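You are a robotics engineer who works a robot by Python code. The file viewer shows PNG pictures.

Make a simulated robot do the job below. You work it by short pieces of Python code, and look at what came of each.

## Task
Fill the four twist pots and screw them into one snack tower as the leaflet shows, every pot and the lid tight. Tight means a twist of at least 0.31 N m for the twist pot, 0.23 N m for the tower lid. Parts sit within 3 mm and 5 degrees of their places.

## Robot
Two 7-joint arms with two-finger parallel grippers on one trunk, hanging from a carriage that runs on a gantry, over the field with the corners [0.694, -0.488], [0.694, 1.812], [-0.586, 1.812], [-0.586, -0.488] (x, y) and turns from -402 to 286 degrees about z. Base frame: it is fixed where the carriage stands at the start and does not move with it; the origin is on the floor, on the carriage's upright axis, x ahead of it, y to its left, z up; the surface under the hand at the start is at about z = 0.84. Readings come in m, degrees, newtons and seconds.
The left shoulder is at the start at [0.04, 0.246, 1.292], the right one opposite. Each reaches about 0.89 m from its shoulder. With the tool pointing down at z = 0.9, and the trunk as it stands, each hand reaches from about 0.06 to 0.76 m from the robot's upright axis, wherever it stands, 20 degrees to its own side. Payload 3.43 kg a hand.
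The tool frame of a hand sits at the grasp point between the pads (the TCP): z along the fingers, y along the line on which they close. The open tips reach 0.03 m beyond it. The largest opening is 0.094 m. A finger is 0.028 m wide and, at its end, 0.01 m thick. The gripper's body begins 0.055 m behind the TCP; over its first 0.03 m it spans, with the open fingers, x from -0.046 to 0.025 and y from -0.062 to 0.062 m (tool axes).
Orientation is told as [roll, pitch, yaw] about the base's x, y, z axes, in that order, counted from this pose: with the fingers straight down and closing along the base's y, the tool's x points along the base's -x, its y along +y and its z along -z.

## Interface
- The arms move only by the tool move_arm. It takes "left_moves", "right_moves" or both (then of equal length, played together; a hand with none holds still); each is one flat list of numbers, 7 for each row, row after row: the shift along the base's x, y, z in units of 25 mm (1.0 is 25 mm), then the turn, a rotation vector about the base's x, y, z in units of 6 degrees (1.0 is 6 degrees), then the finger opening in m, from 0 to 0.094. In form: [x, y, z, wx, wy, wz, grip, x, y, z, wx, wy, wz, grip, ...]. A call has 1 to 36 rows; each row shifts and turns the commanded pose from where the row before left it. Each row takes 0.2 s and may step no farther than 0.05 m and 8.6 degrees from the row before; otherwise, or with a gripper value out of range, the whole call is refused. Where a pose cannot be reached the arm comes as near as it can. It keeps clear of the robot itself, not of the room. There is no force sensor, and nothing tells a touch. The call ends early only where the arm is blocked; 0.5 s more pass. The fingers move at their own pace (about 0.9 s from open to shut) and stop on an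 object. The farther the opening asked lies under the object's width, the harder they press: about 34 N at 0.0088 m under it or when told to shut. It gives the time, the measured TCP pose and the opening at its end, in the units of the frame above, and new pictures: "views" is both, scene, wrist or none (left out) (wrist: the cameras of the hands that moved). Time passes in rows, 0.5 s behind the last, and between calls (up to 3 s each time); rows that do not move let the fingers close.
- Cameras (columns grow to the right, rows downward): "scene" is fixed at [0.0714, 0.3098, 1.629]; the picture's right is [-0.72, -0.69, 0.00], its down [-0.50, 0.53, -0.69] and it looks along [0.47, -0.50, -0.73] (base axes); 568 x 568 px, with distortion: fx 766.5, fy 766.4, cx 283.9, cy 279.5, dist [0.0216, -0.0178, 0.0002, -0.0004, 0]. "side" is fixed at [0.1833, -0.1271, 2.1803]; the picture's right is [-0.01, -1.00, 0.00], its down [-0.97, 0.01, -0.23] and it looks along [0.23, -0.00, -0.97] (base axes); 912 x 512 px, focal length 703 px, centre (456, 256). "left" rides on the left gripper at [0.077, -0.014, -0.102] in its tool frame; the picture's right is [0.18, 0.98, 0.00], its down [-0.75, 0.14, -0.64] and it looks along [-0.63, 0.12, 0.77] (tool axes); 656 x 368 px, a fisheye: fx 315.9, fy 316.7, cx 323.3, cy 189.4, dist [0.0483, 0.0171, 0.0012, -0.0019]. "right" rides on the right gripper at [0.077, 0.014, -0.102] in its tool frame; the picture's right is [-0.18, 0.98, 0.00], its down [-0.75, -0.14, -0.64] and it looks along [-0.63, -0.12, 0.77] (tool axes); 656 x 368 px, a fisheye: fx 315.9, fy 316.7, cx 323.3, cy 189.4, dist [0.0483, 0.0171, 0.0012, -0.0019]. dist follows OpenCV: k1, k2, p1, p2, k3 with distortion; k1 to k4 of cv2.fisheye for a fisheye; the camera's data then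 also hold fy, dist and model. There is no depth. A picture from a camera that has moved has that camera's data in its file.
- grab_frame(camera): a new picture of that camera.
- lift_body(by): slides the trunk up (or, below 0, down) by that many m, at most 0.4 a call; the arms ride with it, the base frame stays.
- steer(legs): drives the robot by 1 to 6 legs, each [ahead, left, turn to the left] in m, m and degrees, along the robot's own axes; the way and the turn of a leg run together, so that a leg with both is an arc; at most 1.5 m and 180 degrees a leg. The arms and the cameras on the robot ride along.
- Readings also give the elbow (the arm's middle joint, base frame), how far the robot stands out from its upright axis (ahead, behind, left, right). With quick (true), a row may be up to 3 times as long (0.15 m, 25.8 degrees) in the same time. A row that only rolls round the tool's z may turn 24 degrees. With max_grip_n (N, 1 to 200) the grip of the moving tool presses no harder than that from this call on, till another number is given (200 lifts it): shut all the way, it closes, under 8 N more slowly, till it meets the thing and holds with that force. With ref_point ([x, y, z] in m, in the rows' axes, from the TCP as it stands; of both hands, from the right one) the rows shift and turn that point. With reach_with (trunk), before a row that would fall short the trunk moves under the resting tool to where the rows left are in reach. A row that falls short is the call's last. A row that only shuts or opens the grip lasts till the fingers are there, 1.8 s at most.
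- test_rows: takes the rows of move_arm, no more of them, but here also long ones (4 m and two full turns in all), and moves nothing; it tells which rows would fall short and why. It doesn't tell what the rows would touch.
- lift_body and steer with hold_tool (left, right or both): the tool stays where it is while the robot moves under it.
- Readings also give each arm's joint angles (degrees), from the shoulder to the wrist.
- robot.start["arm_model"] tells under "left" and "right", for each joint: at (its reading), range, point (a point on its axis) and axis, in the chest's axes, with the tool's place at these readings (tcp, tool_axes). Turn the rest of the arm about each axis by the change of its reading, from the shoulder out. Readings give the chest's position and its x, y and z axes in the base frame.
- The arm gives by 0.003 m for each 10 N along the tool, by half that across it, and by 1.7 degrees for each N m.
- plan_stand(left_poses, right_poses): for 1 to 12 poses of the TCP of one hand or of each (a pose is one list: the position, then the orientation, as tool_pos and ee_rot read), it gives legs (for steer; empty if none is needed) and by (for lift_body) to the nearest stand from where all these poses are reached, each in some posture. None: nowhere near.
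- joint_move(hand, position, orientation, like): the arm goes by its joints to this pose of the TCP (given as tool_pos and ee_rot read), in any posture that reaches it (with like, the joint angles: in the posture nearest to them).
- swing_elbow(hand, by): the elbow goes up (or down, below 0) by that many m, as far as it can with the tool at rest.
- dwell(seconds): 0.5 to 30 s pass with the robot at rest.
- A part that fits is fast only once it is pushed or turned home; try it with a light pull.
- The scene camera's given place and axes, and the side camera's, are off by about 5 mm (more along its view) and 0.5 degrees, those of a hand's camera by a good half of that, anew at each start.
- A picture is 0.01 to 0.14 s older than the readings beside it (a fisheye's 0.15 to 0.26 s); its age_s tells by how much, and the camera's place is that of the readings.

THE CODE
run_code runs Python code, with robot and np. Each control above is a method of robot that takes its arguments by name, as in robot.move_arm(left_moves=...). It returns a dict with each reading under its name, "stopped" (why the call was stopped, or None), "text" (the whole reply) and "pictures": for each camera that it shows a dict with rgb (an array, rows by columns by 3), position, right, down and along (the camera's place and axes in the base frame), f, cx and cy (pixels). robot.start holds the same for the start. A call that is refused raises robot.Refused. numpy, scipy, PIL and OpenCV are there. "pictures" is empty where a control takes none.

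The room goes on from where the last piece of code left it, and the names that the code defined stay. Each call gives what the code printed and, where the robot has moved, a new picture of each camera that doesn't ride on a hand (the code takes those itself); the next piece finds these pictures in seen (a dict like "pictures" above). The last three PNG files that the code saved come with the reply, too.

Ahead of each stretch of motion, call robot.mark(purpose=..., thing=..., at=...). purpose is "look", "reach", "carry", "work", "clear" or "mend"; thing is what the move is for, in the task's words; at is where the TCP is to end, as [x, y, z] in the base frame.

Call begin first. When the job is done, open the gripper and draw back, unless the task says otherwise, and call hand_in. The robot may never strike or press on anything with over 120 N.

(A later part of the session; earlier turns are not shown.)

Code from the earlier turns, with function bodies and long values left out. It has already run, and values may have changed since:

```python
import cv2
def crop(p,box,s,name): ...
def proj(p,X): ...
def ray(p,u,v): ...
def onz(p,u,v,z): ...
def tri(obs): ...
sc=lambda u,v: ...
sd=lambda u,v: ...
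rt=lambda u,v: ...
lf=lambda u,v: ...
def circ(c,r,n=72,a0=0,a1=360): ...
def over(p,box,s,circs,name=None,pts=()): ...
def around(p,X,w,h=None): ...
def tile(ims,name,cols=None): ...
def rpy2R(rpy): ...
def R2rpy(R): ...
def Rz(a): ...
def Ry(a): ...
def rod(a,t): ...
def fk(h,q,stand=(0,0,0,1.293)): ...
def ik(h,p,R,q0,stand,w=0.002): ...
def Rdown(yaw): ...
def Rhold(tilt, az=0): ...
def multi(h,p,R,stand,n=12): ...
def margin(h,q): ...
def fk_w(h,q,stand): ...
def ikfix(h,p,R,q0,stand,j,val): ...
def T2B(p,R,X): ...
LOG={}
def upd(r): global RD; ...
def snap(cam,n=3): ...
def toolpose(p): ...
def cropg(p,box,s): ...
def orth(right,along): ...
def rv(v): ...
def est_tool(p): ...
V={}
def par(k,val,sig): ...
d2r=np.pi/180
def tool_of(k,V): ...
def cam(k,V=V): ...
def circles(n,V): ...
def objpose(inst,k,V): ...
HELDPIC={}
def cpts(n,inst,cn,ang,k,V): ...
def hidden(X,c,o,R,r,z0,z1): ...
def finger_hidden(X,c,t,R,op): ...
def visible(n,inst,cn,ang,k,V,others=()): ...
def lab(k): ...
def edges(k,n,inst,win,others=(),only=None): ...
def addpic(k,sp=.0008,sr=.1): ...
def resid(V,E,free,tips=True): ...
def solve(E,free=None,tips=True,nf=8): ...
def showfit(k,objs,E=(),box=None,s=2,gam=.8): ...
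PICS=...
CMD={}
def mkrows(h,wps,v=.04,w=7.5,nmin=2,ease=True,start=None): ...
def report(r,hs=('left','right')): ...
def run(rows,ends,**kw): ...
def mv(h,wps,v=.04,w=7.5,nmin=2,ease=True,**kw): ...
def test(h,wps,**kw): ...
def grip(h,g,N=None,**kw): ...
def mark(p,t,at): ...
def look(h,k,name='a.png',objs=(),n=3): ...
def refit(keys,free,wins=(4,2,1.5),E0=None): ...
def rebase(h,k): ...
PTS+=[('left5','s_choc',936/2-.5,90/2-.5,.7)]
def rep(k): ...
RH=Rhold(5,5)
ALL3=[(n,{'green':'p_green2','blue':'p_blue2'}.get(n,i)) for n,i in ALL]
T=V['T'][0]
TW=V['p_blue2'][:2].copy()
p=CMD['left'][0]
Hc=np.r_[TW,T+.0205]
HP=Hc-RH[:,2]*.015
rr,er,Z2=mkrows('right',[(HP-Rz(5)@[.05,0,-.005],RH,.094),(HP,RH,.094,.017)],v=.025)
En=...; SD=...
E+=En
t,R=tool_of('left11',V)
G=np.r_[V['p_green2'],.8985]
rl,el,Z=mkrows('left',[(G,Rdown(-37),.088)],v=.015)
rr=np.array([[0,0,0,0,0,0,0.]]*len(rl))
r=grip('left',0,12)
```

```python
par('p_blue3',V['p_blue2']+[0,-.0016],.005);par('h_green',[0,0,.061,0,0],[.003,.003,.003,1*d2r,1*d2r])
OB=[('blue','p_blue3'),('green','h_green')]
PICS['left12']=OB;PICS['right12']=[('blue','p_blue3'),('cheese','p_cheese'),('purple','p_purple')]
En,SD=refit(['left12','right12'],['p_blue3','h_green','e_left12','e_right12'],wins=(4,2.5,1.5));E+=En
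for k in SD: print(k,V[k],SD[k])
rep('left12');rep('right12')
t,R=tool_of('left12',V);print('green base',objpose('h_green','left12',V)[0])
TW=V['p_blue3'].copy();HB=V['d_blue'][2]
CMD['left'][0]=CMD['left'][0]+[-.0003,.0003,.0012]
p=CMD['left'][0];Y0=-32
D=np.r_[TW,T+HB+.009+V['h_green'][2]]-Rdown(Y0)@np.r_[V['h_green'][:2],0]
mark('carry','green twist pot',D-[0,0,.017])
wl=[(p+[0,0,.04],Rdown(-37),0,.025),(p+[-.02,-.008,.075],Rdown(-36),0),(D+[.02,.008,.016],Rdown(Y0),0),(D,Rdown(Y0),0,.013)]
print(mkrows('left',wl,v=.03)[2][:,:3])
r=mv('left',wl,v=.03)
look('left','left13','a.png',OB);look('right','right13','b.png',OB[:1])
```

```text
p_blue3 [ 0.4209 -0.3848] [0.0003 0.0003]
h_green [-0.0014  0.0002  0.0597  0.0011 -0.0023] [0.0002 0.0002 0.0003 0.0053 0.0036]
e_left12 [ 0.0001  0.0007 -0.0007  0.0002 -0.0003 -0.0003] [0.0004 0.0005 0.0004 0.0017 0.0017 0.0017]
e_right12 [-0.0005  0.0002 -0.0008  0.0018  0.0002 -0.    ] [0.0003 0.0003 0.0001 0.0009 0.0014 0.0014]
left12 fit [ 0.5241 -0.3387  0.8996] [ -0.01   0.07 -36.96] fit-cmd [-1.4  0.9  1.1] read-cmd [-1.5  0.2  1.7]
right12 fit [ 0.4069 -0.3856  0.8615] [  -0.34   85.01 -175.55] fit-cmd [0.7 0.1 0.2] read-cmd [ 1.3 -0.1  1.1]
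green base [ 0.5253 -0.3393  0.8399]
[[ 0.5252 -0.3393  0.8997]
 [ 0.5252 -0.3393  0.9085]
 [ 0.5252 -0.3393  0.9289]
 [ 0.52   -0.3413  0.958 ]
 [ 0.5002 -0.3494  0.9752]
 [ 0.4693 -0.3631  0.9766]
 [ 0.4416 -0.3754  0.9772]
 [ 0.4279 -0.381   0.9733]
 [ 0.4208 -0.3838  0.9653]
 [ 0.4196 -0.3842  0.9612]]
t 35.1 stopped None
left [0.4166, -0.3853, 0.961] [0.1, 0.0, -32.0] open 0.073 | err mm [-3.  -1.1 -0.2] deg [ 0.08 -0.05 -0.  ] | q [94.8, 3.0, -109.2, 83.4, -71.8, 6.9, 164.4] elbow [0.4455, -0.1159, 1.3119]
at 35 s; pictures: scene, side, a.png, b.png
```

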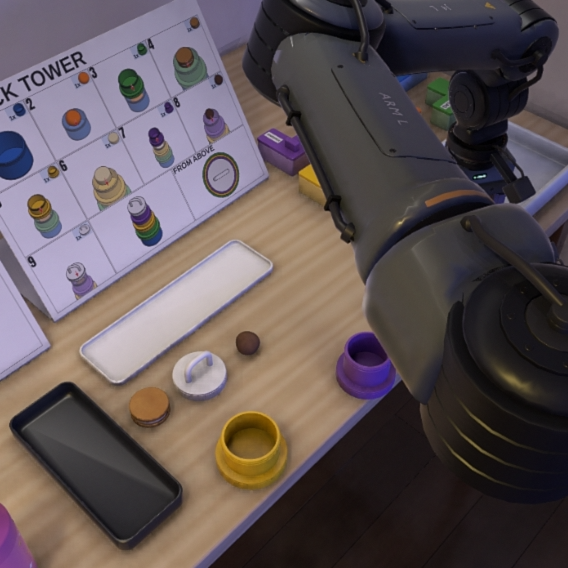

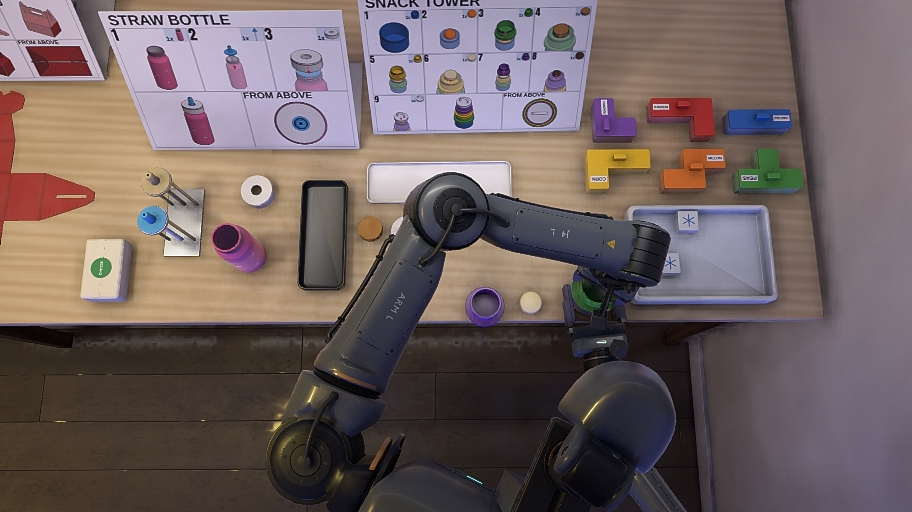

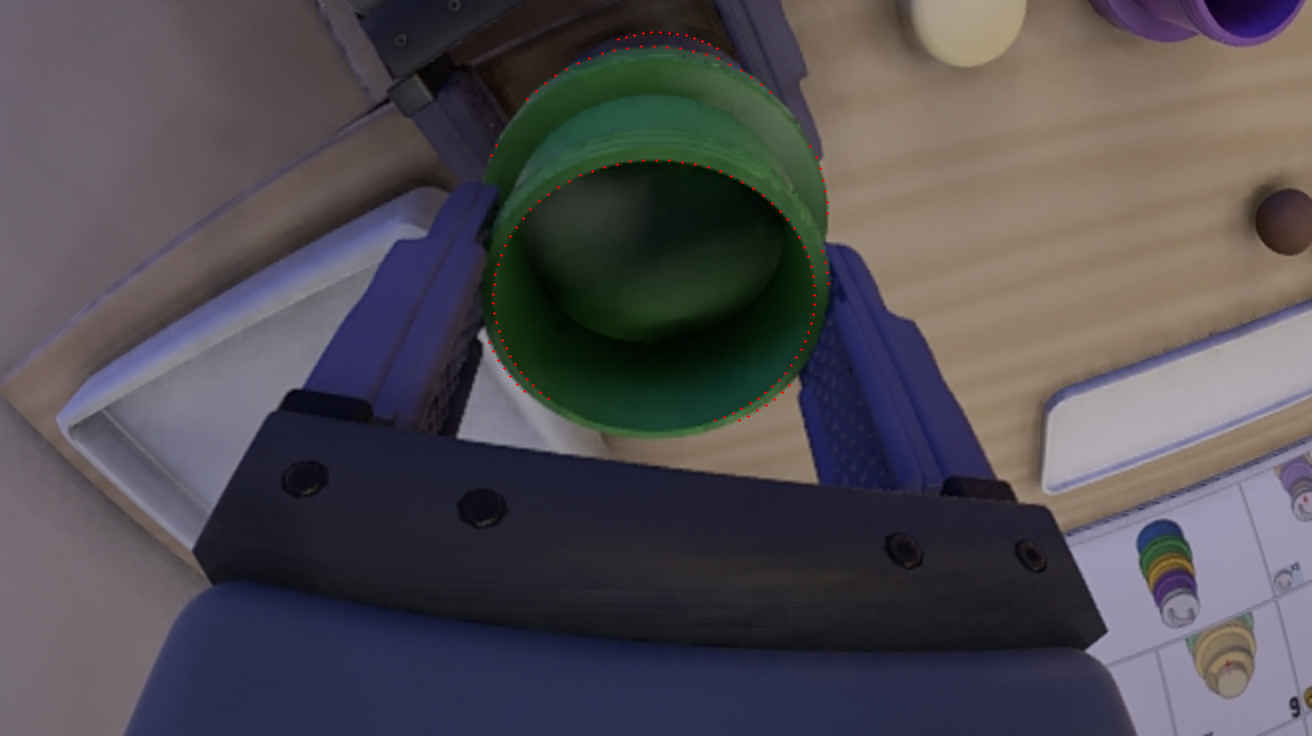

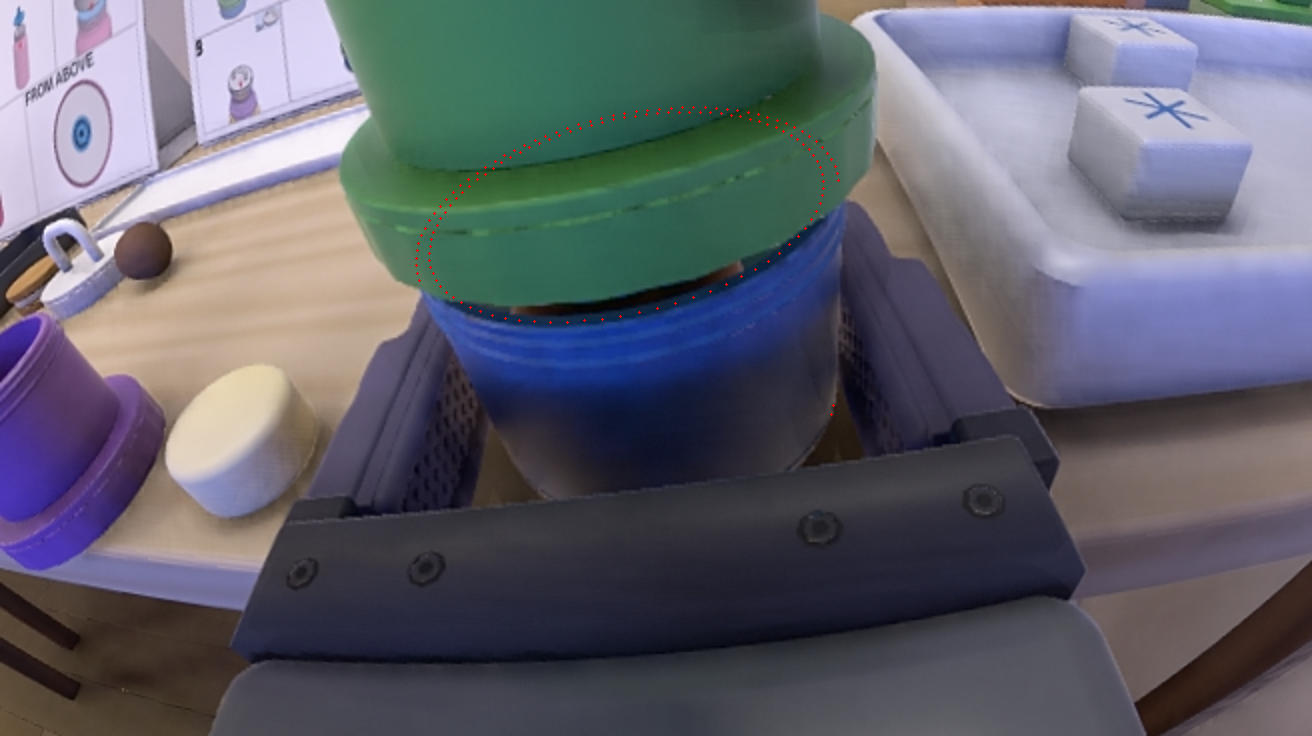

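```python
def sameR(k):
    LOG[k]['tp']=tool_of('right12',V);par('e_'+k,np.zeros(6),[.0003]*3+[.08*d2r]*3)
sameR('right13');HELDPIC['right13']='left13'
par('e_left13',np.zeros(6),[.0012]*3+[.1*d2r]*3)
PICS['left13']=[('green','h_green'),('cheese','p_cheese'),('purple','p_purple')]
PICS['right13']=[('green','h_green'),('cheese','p_cheese'),('purple','p_purple')]
PTS+=[('left13','s_choc',1288/2-.5,221/2-.5,1.)]
En,SD=refit(['left13','right13'],['h_green','e_left13','e_right13'],wins=(6,3,1.5),E0=[e for e in E if e[0]=='left12'])
for k in SD: print(k,V[k],SD[k])
rep('left13')
o,R=objpose('h_green','left13',V);print('green base - blue rim',(o-np.r_[TW,T+HB])*1e3,'axis',R[:,2])
showfit('left13',OB+PICS['left13'][1:],En).save('a.png');showfit('right13',OB,En,(150,0,460,260),4).save('b.png')
```

```text
h_green [-0.0015  0.0003  0.0598 -0.0007 -0.0027] [0.0001 0.0001 0.0002 0.0031 0.0024]
e_left13 [ 0.0005  0.0007  0.001   0.0012 -0.0008  0.0001] [0.0003 0.0003 0.0003 0.0013 0.0016 0.0012]
e_right13 [ 0.0001  0.0001  0.0001 -0.0004  0.0001  0.0002] [0.0002 0.0002 0.0002 0.001  0.0013 0.001 ]
left13 fit [ 0.4176 -0.3852  0.962 ] [  0.19   0.03 -31.96] fit-cmd [-2.  -1.   0.8] read-cmd [-2.5 -1.7 -0.2]
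green base - blue rim [-1.8275 -0.7567  9.7349] axis [-0.004  -0.0022  1.    ]
at 35 s; pictures: a.png, b.png
```

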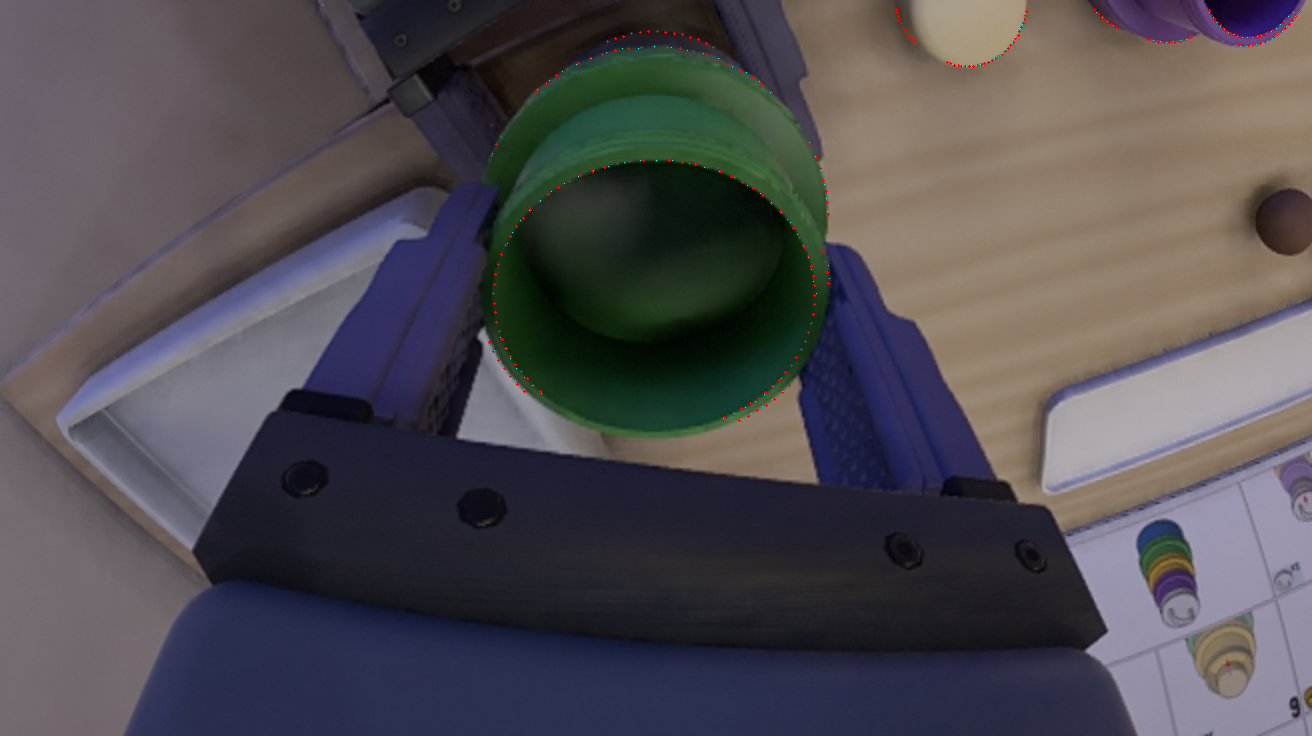

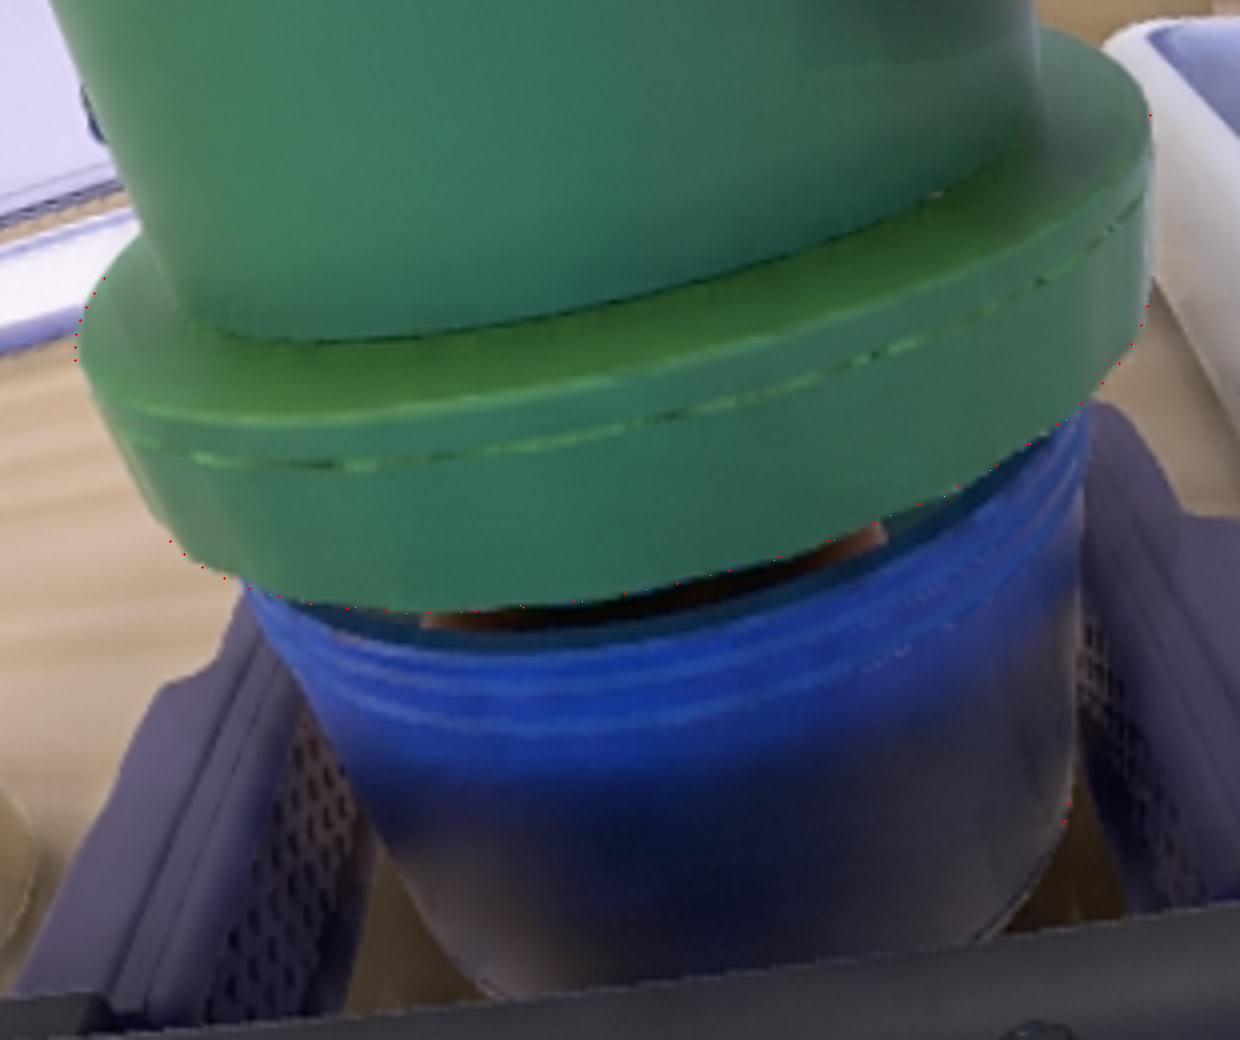

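```python
cnt=[13]
def measure(held,base,objsL,useR=True,show=True,sp=.0012,fitheld=True):
    cnt[0]+=1;kl='left%d'%cnt[0];kr='right%d'%cnt[0]
    look('left',kl,None);look('right',kr,None);par('e_'+kl,np.zeros(6),[sp]*3+[.15*d2r]*3);sameR(kr);HELDPIC[kr]=kl
    PICS[kl]=[held]+objsL;PICS[kr]=([held] if useR else [])+[o for o in objsL if o[0] in('cheese','purple')]
    keys=[kl]+([kr] if useR else []);free=(['e_'+k for k in keys])+([held[1]] if fitheld else [])
    En,SD=refit(keys,free,wins=(6,3,1.5))
    rep(kl);o,R=objpose(held[1],kl,V);print('held',V[held[1]],'| base - rim mm',((o-base)*1e3).round(2),'axis',R[:,2])
    if show:
        showfit(kl,PICS[kl],En).save('a.png');showfit(kr,PICS[kr],En,(150,0,460,260),3).save('b.png')
    return o-base,kl,kr
par('h_green',V['h_green'],[.0005,.0003,.0005,.4*d2r,.4*d2r])
p=CMD['left'][0]
r=mv('left',[(p+[.0018,.0008,-.007],Rdown(Y0),0)],v=.005)
RIM=np.r_[TW,T+HB];NEAR=[('cheese','p_cheese'),('purple','p_purple')]
off,kl,kr=measure(('green','h_green'),RIM,NEAR)
```

```text
t 36.0 stopped None
left [0.4195, -0.385, 0.9558] [0.1, 0.0, -32.0] open 0.073 | err mm [-1.9 -1.6  1.6] deg [ 0.08 -0.05 -0.  ] | q [94.2, 3.1, -109.6, 83.0, -71.3, 6.5, 163.9] elbow [0.4412, -0.1105, 1.3128]
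left14 fit [ 0.4186 -0.3839  0.9558] [  0.17   0.06 -31.99] fit-cmd [-2.8 -0.6  1.6] read-cmd [-2.4 -1.3  1.3]
held [-0.0015  0.0003  0.0598 -0.0012 -0.0029] | base - rim mm [-0.88  0.46  3.54] axis [-0.0038 -0.0025  1.    ]
at 36 s; pictures: scene, side, a.png, b.png
```

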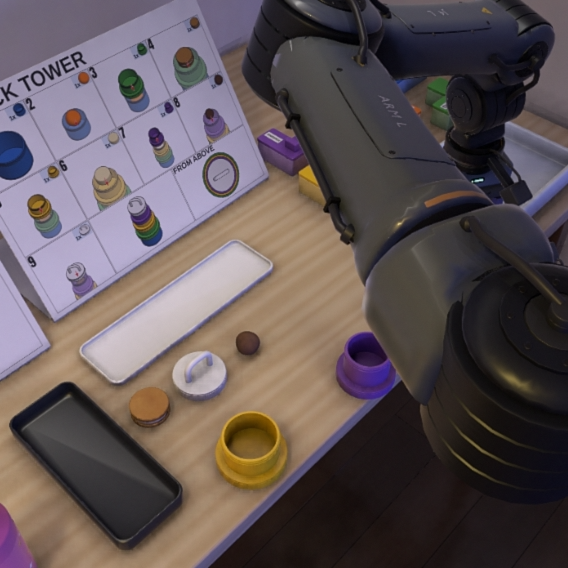

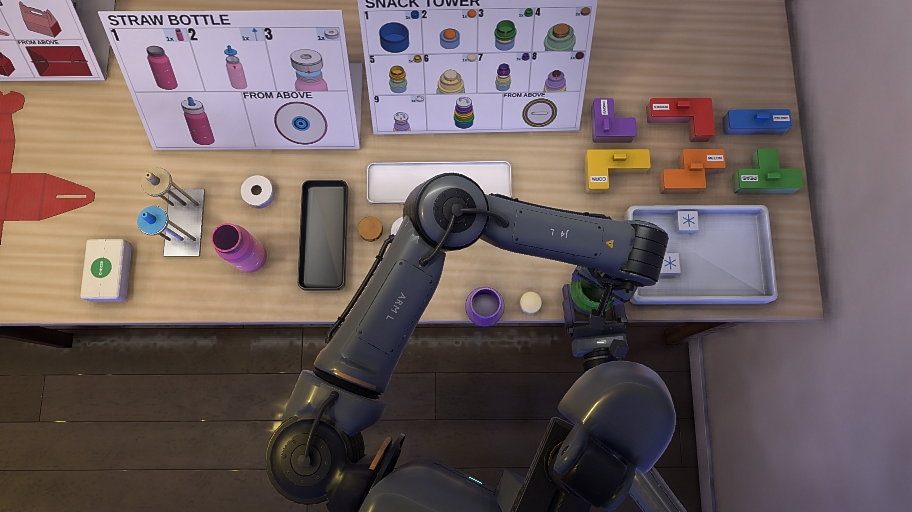

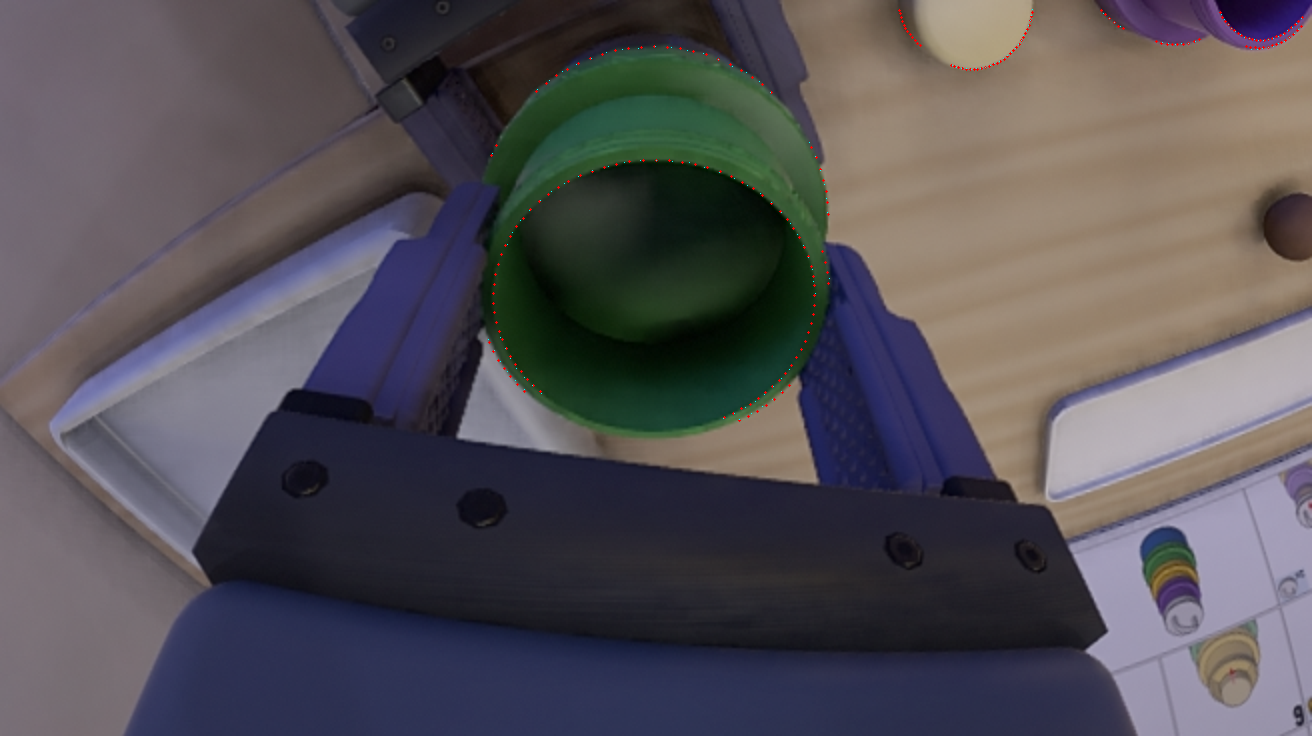

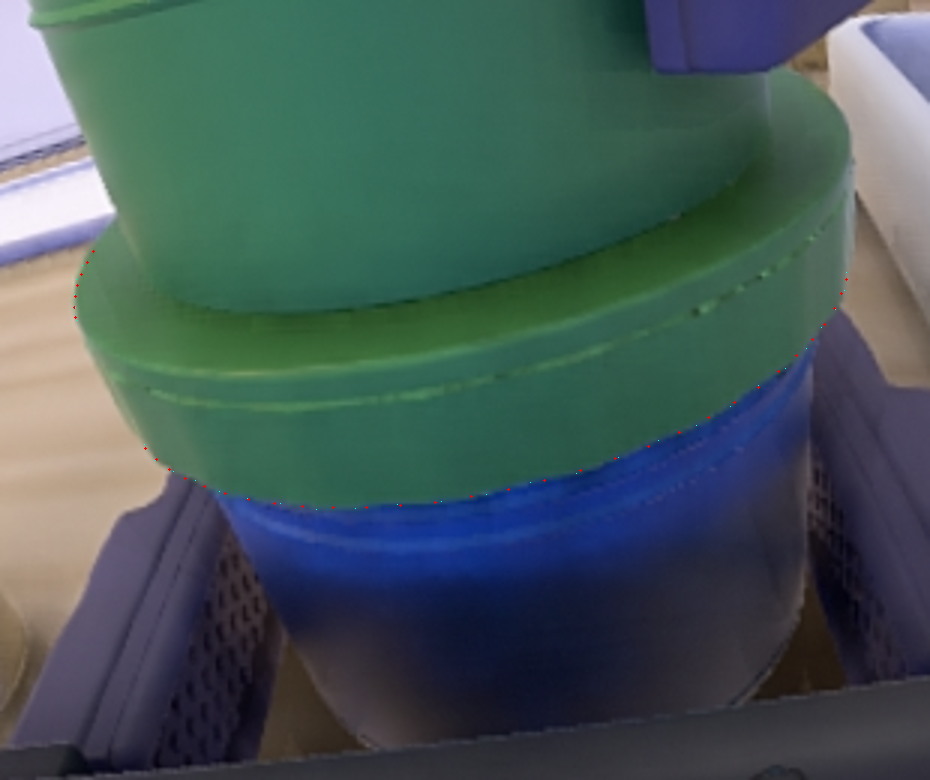

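```python
p=CMD['left'][0]
r=mv('left',[(p+[.0006,-.0003,-.012],Rdown(Y0),0)],v=.005)
off,kl,kr=measure(('green','h_green'),RIM,NEAR)
print(r['text'])
```

```text
t 36.9 stopped None
left [0.4201, -0.384, 0.9467] [0.0, 0.1, -32.2] open 0.073 | err mm [-1.9 -0.3  4.5] deg [ 0.05  0.08 -0.2 ] | q [93.2, 2.9, -110.1, 82.2, -70.7, 5.9, 163.3] elbow [0.4462, -0.1145, 1.3052]
left15 fit [ 0.4194 -0.3839  0.946 ] [  0.19   0.18 -32.17] fit-cmd [-2.6 -0.2  3.9] read-cmd [-2.  -0.6  3.7]
held [-0.0015  0.0001  0.0601  0.002  -0.0026] | base - rim mm [-0.2   0.46 -6.53] axis [-0.0002 -0.0014  1.    ]
time: 36.9
left_tool_pos: [0.4201, -0.384, 0.9467]
left_ee_rot: [0.0, 0.1, -32.2]
left_opening: 0.073
left_joint angles: [93.2, 2.9, -110.1, 82.2, -70.7, 5.9, 163.3]
left_elbow: [0.4462, -0.1145, 1.3052]
right_tool_pos: [0.4077, -0.3856, 0.8623]
right_ee_rot: [-0.4, 85.2, -175.4]
right_opening: 0.0814
right_joint angles: [7.2, 29.0, -63.5, 96.3, 30.7, -0.9, -154.9]
right_elbow: [-0.0818, -0.5478, 0.9905]
left joints allow a turn about the tool's z of: [360.0, -10.0]
trunk travel left (down, up): [-0.525, 0.256]
robot x, y, heading: [-0.0021, -0.1631, -25.6]
stands out: [0.523, 0.094, 0.315, 0.466]
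chest position: [0.0014, -0.1597, 1.2964]
chest axes: [[0.9008, -0.4342, 0.0001], [0.4342, 0.9008, 0.0001], [-0.0002, 0.0, 1.0]]
at 37 s; pictures: scene, side, a.png, b.png
```

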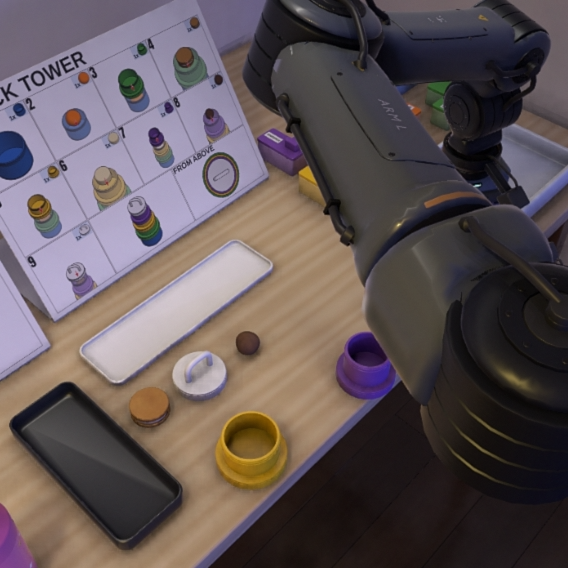

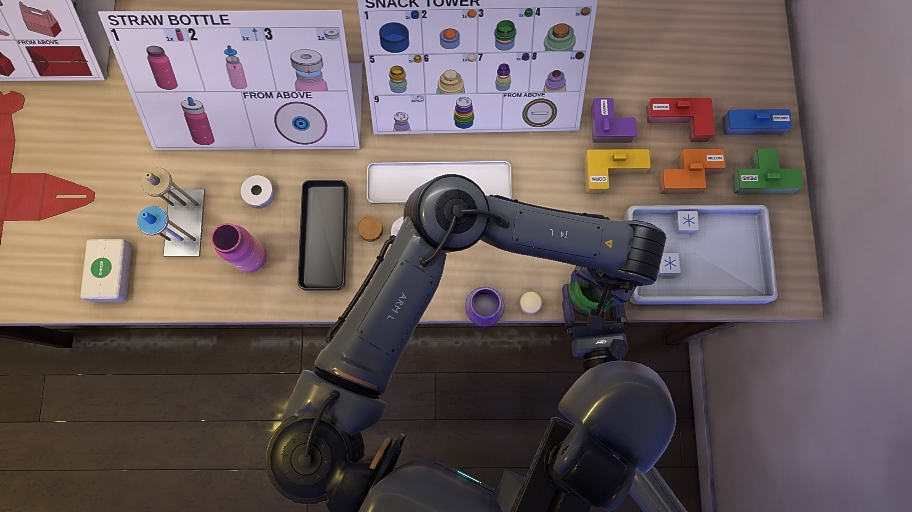

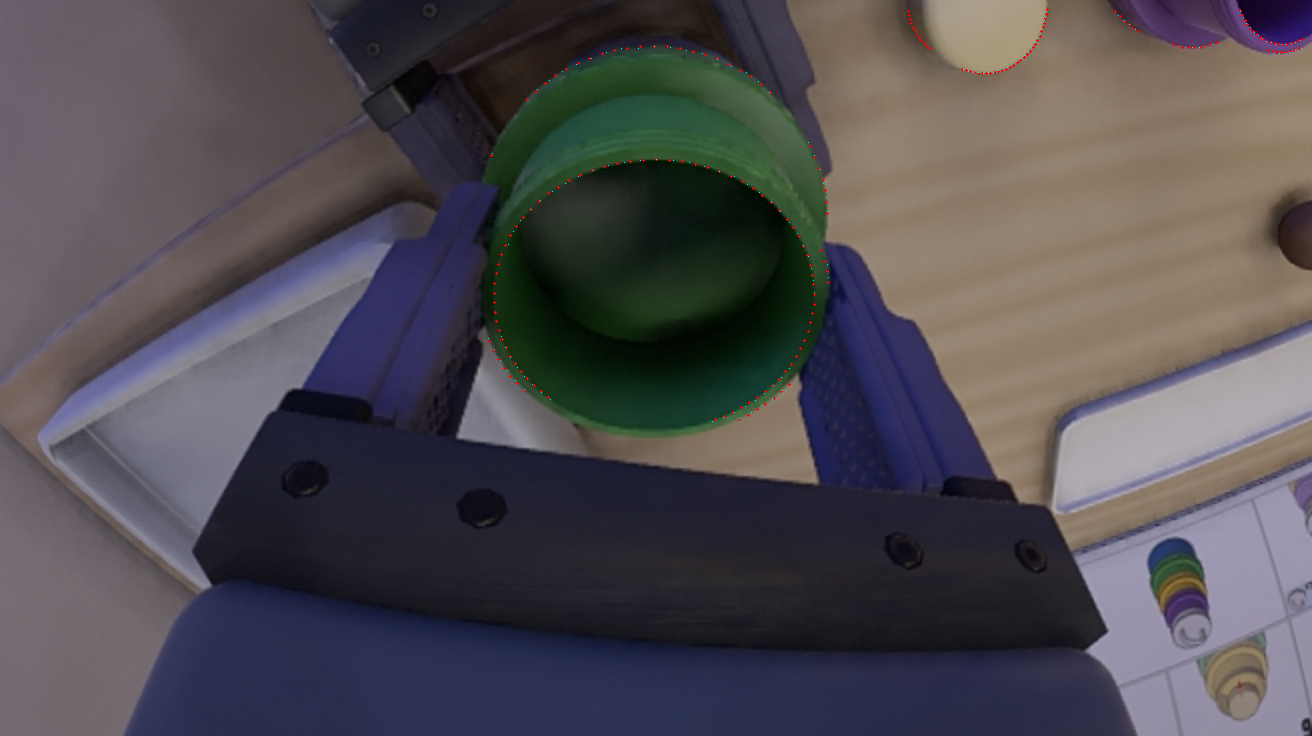

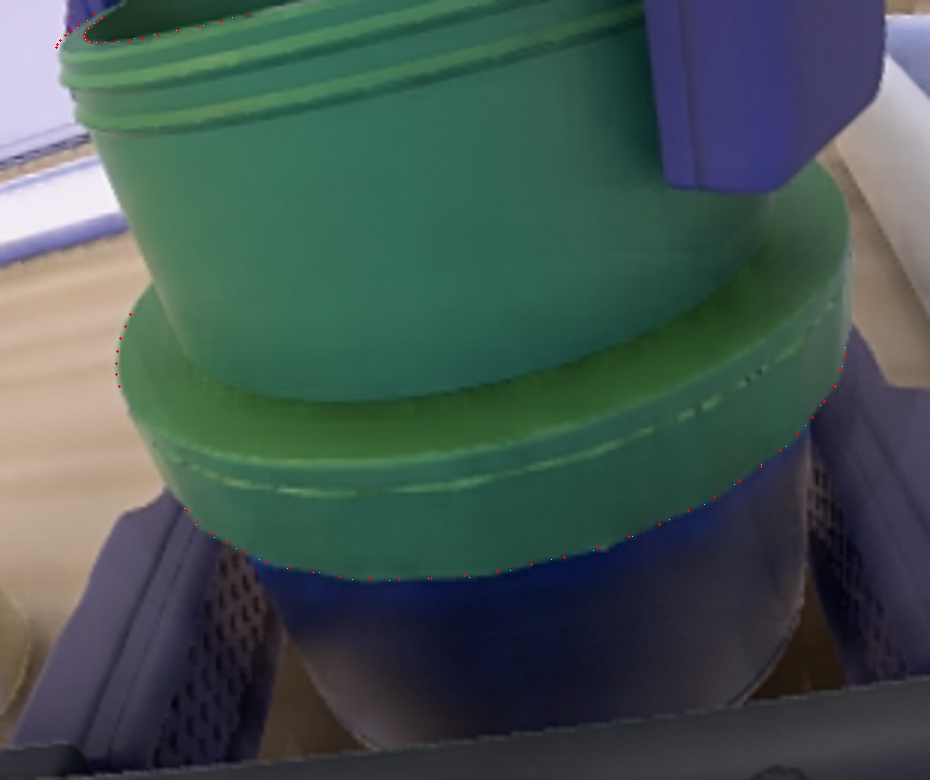

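```python
def turn(deg,dz,held,step=8.4,**kw):
    p,R,g=CMD['left'];e=np.r_[V[held][:2],0];ax=p+R@e
    n=int(np.ceil(abs(deg)/step));rows=[];pp=p
    for i in range(1,n+1):
        Ri=Rz(-deg*i/n)@R;pi=ax+[0,0,dz*i/n]-Ri@e
        rows.append(np.r_[(pi-pp)/.025,0,0,-deg/n/6,g]);pp=pi
    r=run({'left':rows},{'left':[pp,Ri,g]},**kw);report(r,['right']);print([l for l in r['text'].split('\n') if 'allow' in l]);return r
def measR(n,z0,show=True):
    # the upper pot's skirt as the holding hand's camera sees it
    cnt[0]+=1;kr='right%d'%cnt[0];kl='left%d'%cnt[0];look('right',kr,None);look('left',kl,None);sameR(kr)
    par('p_tmp',[TW[0],TW[1],z0],[.001,.001,.003]);PICS[kr]=[(n,'p_tmp')]+NEAR
    En,SD=refit([kr],['p_tmp','e_'+kr],wins=(6,3,1.5))
    print(kr,'skirt - rim mm',((V['p_tmp']-np.r_[TW,HB])*1e3).round(2),'R hand shift',(V['e_'+kr][:3]*1e3).round(2),np.degrees(V['e_'+kr][3:]).round(2))
    if show: showfit(kr,PICS[kr],En).save('b.png');showfit(kl,[]).save('a.png')
    return kl,kr
def camrot(k0,k1):
    # rigid shift of the holding hand between two of its pictures, from the background (tray, leaflet)
    a,b=[cv2.cvtColor(LOG[k]['rgb'],cv2.COLOR_RGB2GRAY) for k in(k0,k1)];m=np.zeros_like(a);m[:110,:110]=255;m[:130,470:]=255
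    f=cv2.goodFeaturesToTrack(a,80,.03,5,mask=m);g,st,_=cv2.calcOpticalFlowPyrLK(a,b,f,None,winSize=(13,13),maxLevel=2)
    f=f[st[:,0]==1,0];g=g[st[:,0]==1,0];q=cam('right12');out=[]
    for sel in(f[:,0]<300,f[:,0]>300):
        d0=np.array([ray(q,*u) for u in f[sel]]);d1=np.array([ray(q,*u) for u in g[sel]])
        out.append(np.median(np.degrees(np.arctan2(d0[:,1],d0[:,0])-np.arctan2(d1[:,1],d1[:,0]))))
    print('holder yaw by leaflet / tray (deg)',np.round(out,3))
mark('work','green twist pot',CMD['left'][0])
try: r=turn(225,-.002,'h_green',15)
except robot.Refused as ex:
    print('refused',ex);r=turn(225,-.002,'h_green')
kl,kr=measR('green',HB-.009);camrot('right15',kr)
```

```text
t 40.5 stopped None
left [0.4224, -0.3865, 0.9427] [0.4, -0.1, 103.0] open 0.0729 | err mm [-1.4 -0.7  2.5] deg [0.01 0.41 0.  ] | q [106.7, -3.9, -129.7, 86.2, -49.9, 19.5, -50.0] elbow [0.4181, -0.1407, 1.3673]
t 40.5 stopped None
right [0.408, -0.3855, 0.8617] [-0.7, 85.0, -176.1] open 0.0814 | err mm [1.8 0.2 0.4] deg [ 0.06  0.   -0.4 ] | q [7.3, 29.2, -63.3, 97.3, 30.8, -1.9, -155.1] elbow [-0.0843, -0.5509, 0.9839]
["left joints allow a turn about the tool's z of: [130.0, -240.0]"]
right16 skirt - rim mm [ 0.5  -0.45 -8.79] R hand shift [ 0.78 -0.28  0.31] [ 0.06 -0.01 -0.18]
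holder yaw by leaflet / tray (deg) [-0.401 -0.243]
at 41 s; pictures: scene, side, b.png, a.png
```

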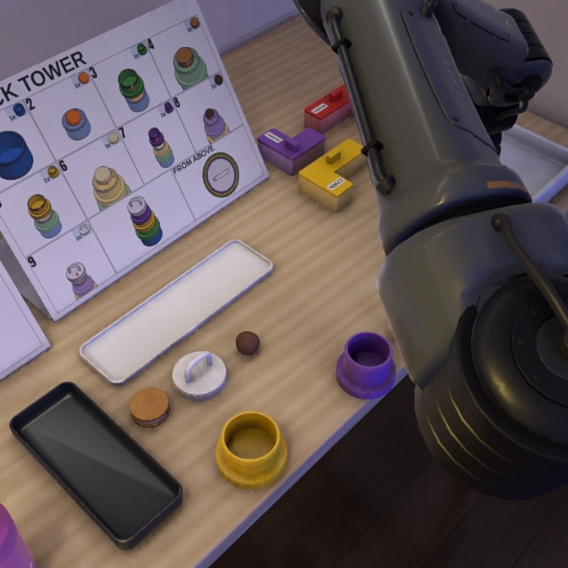

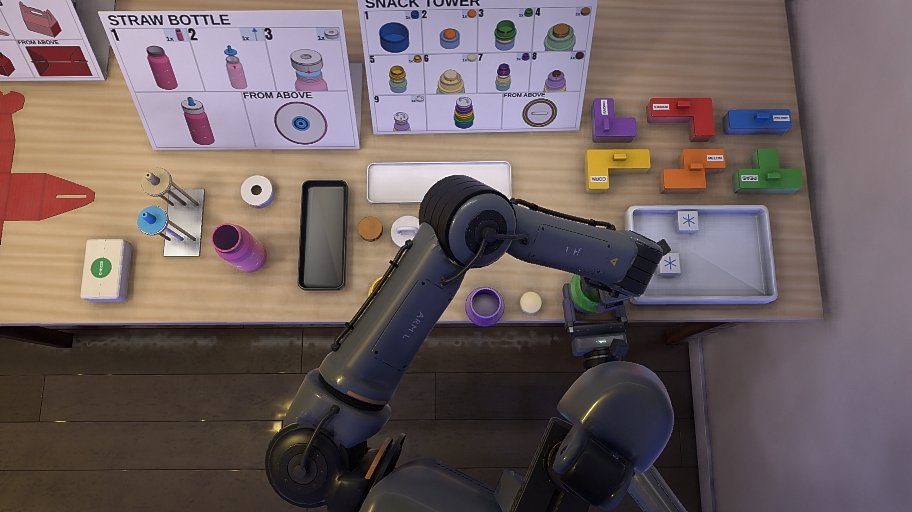

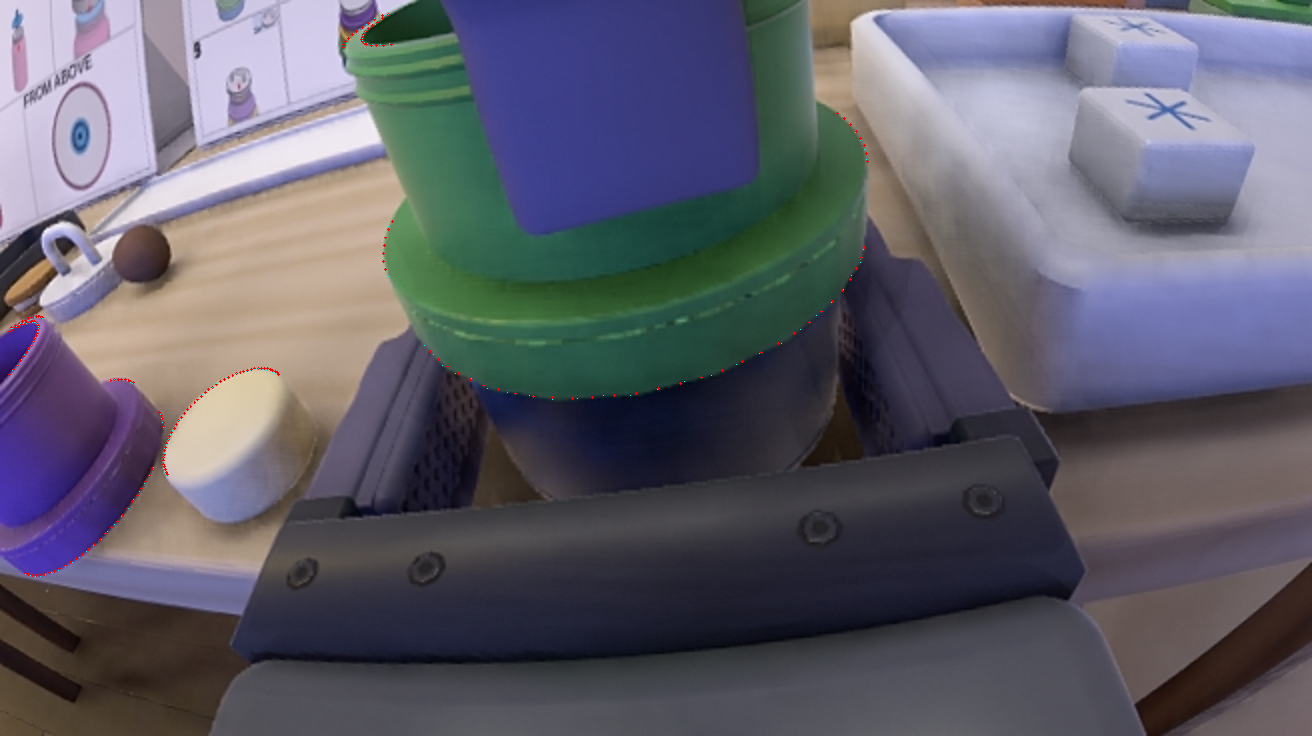

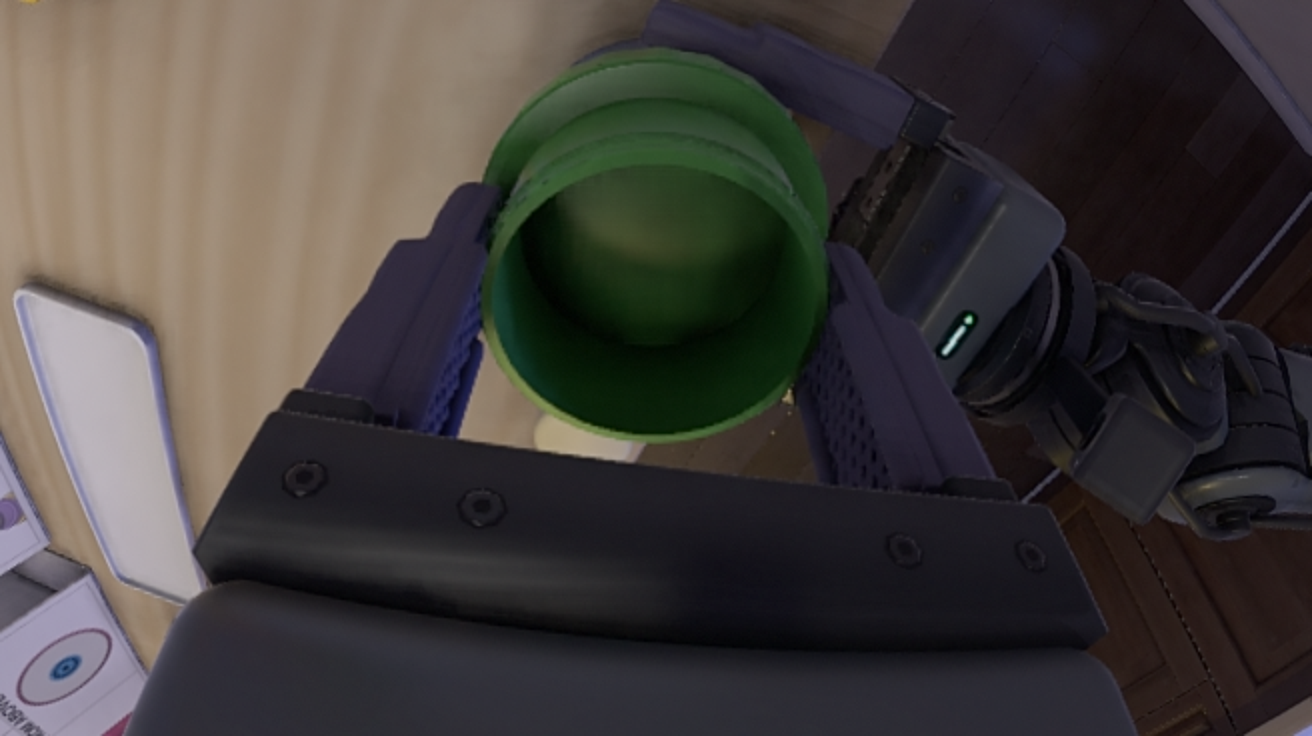

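```python
r=turn(110,-.0011,'h_green',14)
kl,kr=measR('green',HB-.010);camrot('right15',kr)
```

```text
t 42.7 stopped None
left [0.4203, -0.3854, 0.9406] [0.0, 0.1, -6.9] open 0.0729 | err mm [-1.5 -1.1  1.5] deg [0.01 0.1  0.1 ] | q [110.3, -6.8, -135.3, 87.8, -42.7, 22.0, -155.6] elbow [0.4062, -0.1511, 1.3857]
t 42.7 stopped None
right [0.4077, -0.3858, 0.8618] [0.1, 84.9, -175.4] open 0.0814 | err mm [ 1.5 -0.1  0.5] deg [-0.02  0.1  -0.5 ] | q [7.2, 29.3, -63.3, 97.5, 30.9, -2.2, -155.3] elbow [-0.0843, -0.5509, 0.9839]
["left joints allow a turn about the tool's z of: [20.0, -350.0]"]
right17 skirt - rim mm [ 0.44 -0.61 -9.78] R hand shift [ 0.78 -0.31  0.42] [ 0.11 -0.02 -0.18]
holder yaw by leaflet / tray (deg) [-0.464 -0.469]
at 43 s; pictures: scene, side, b.png, a.png
```

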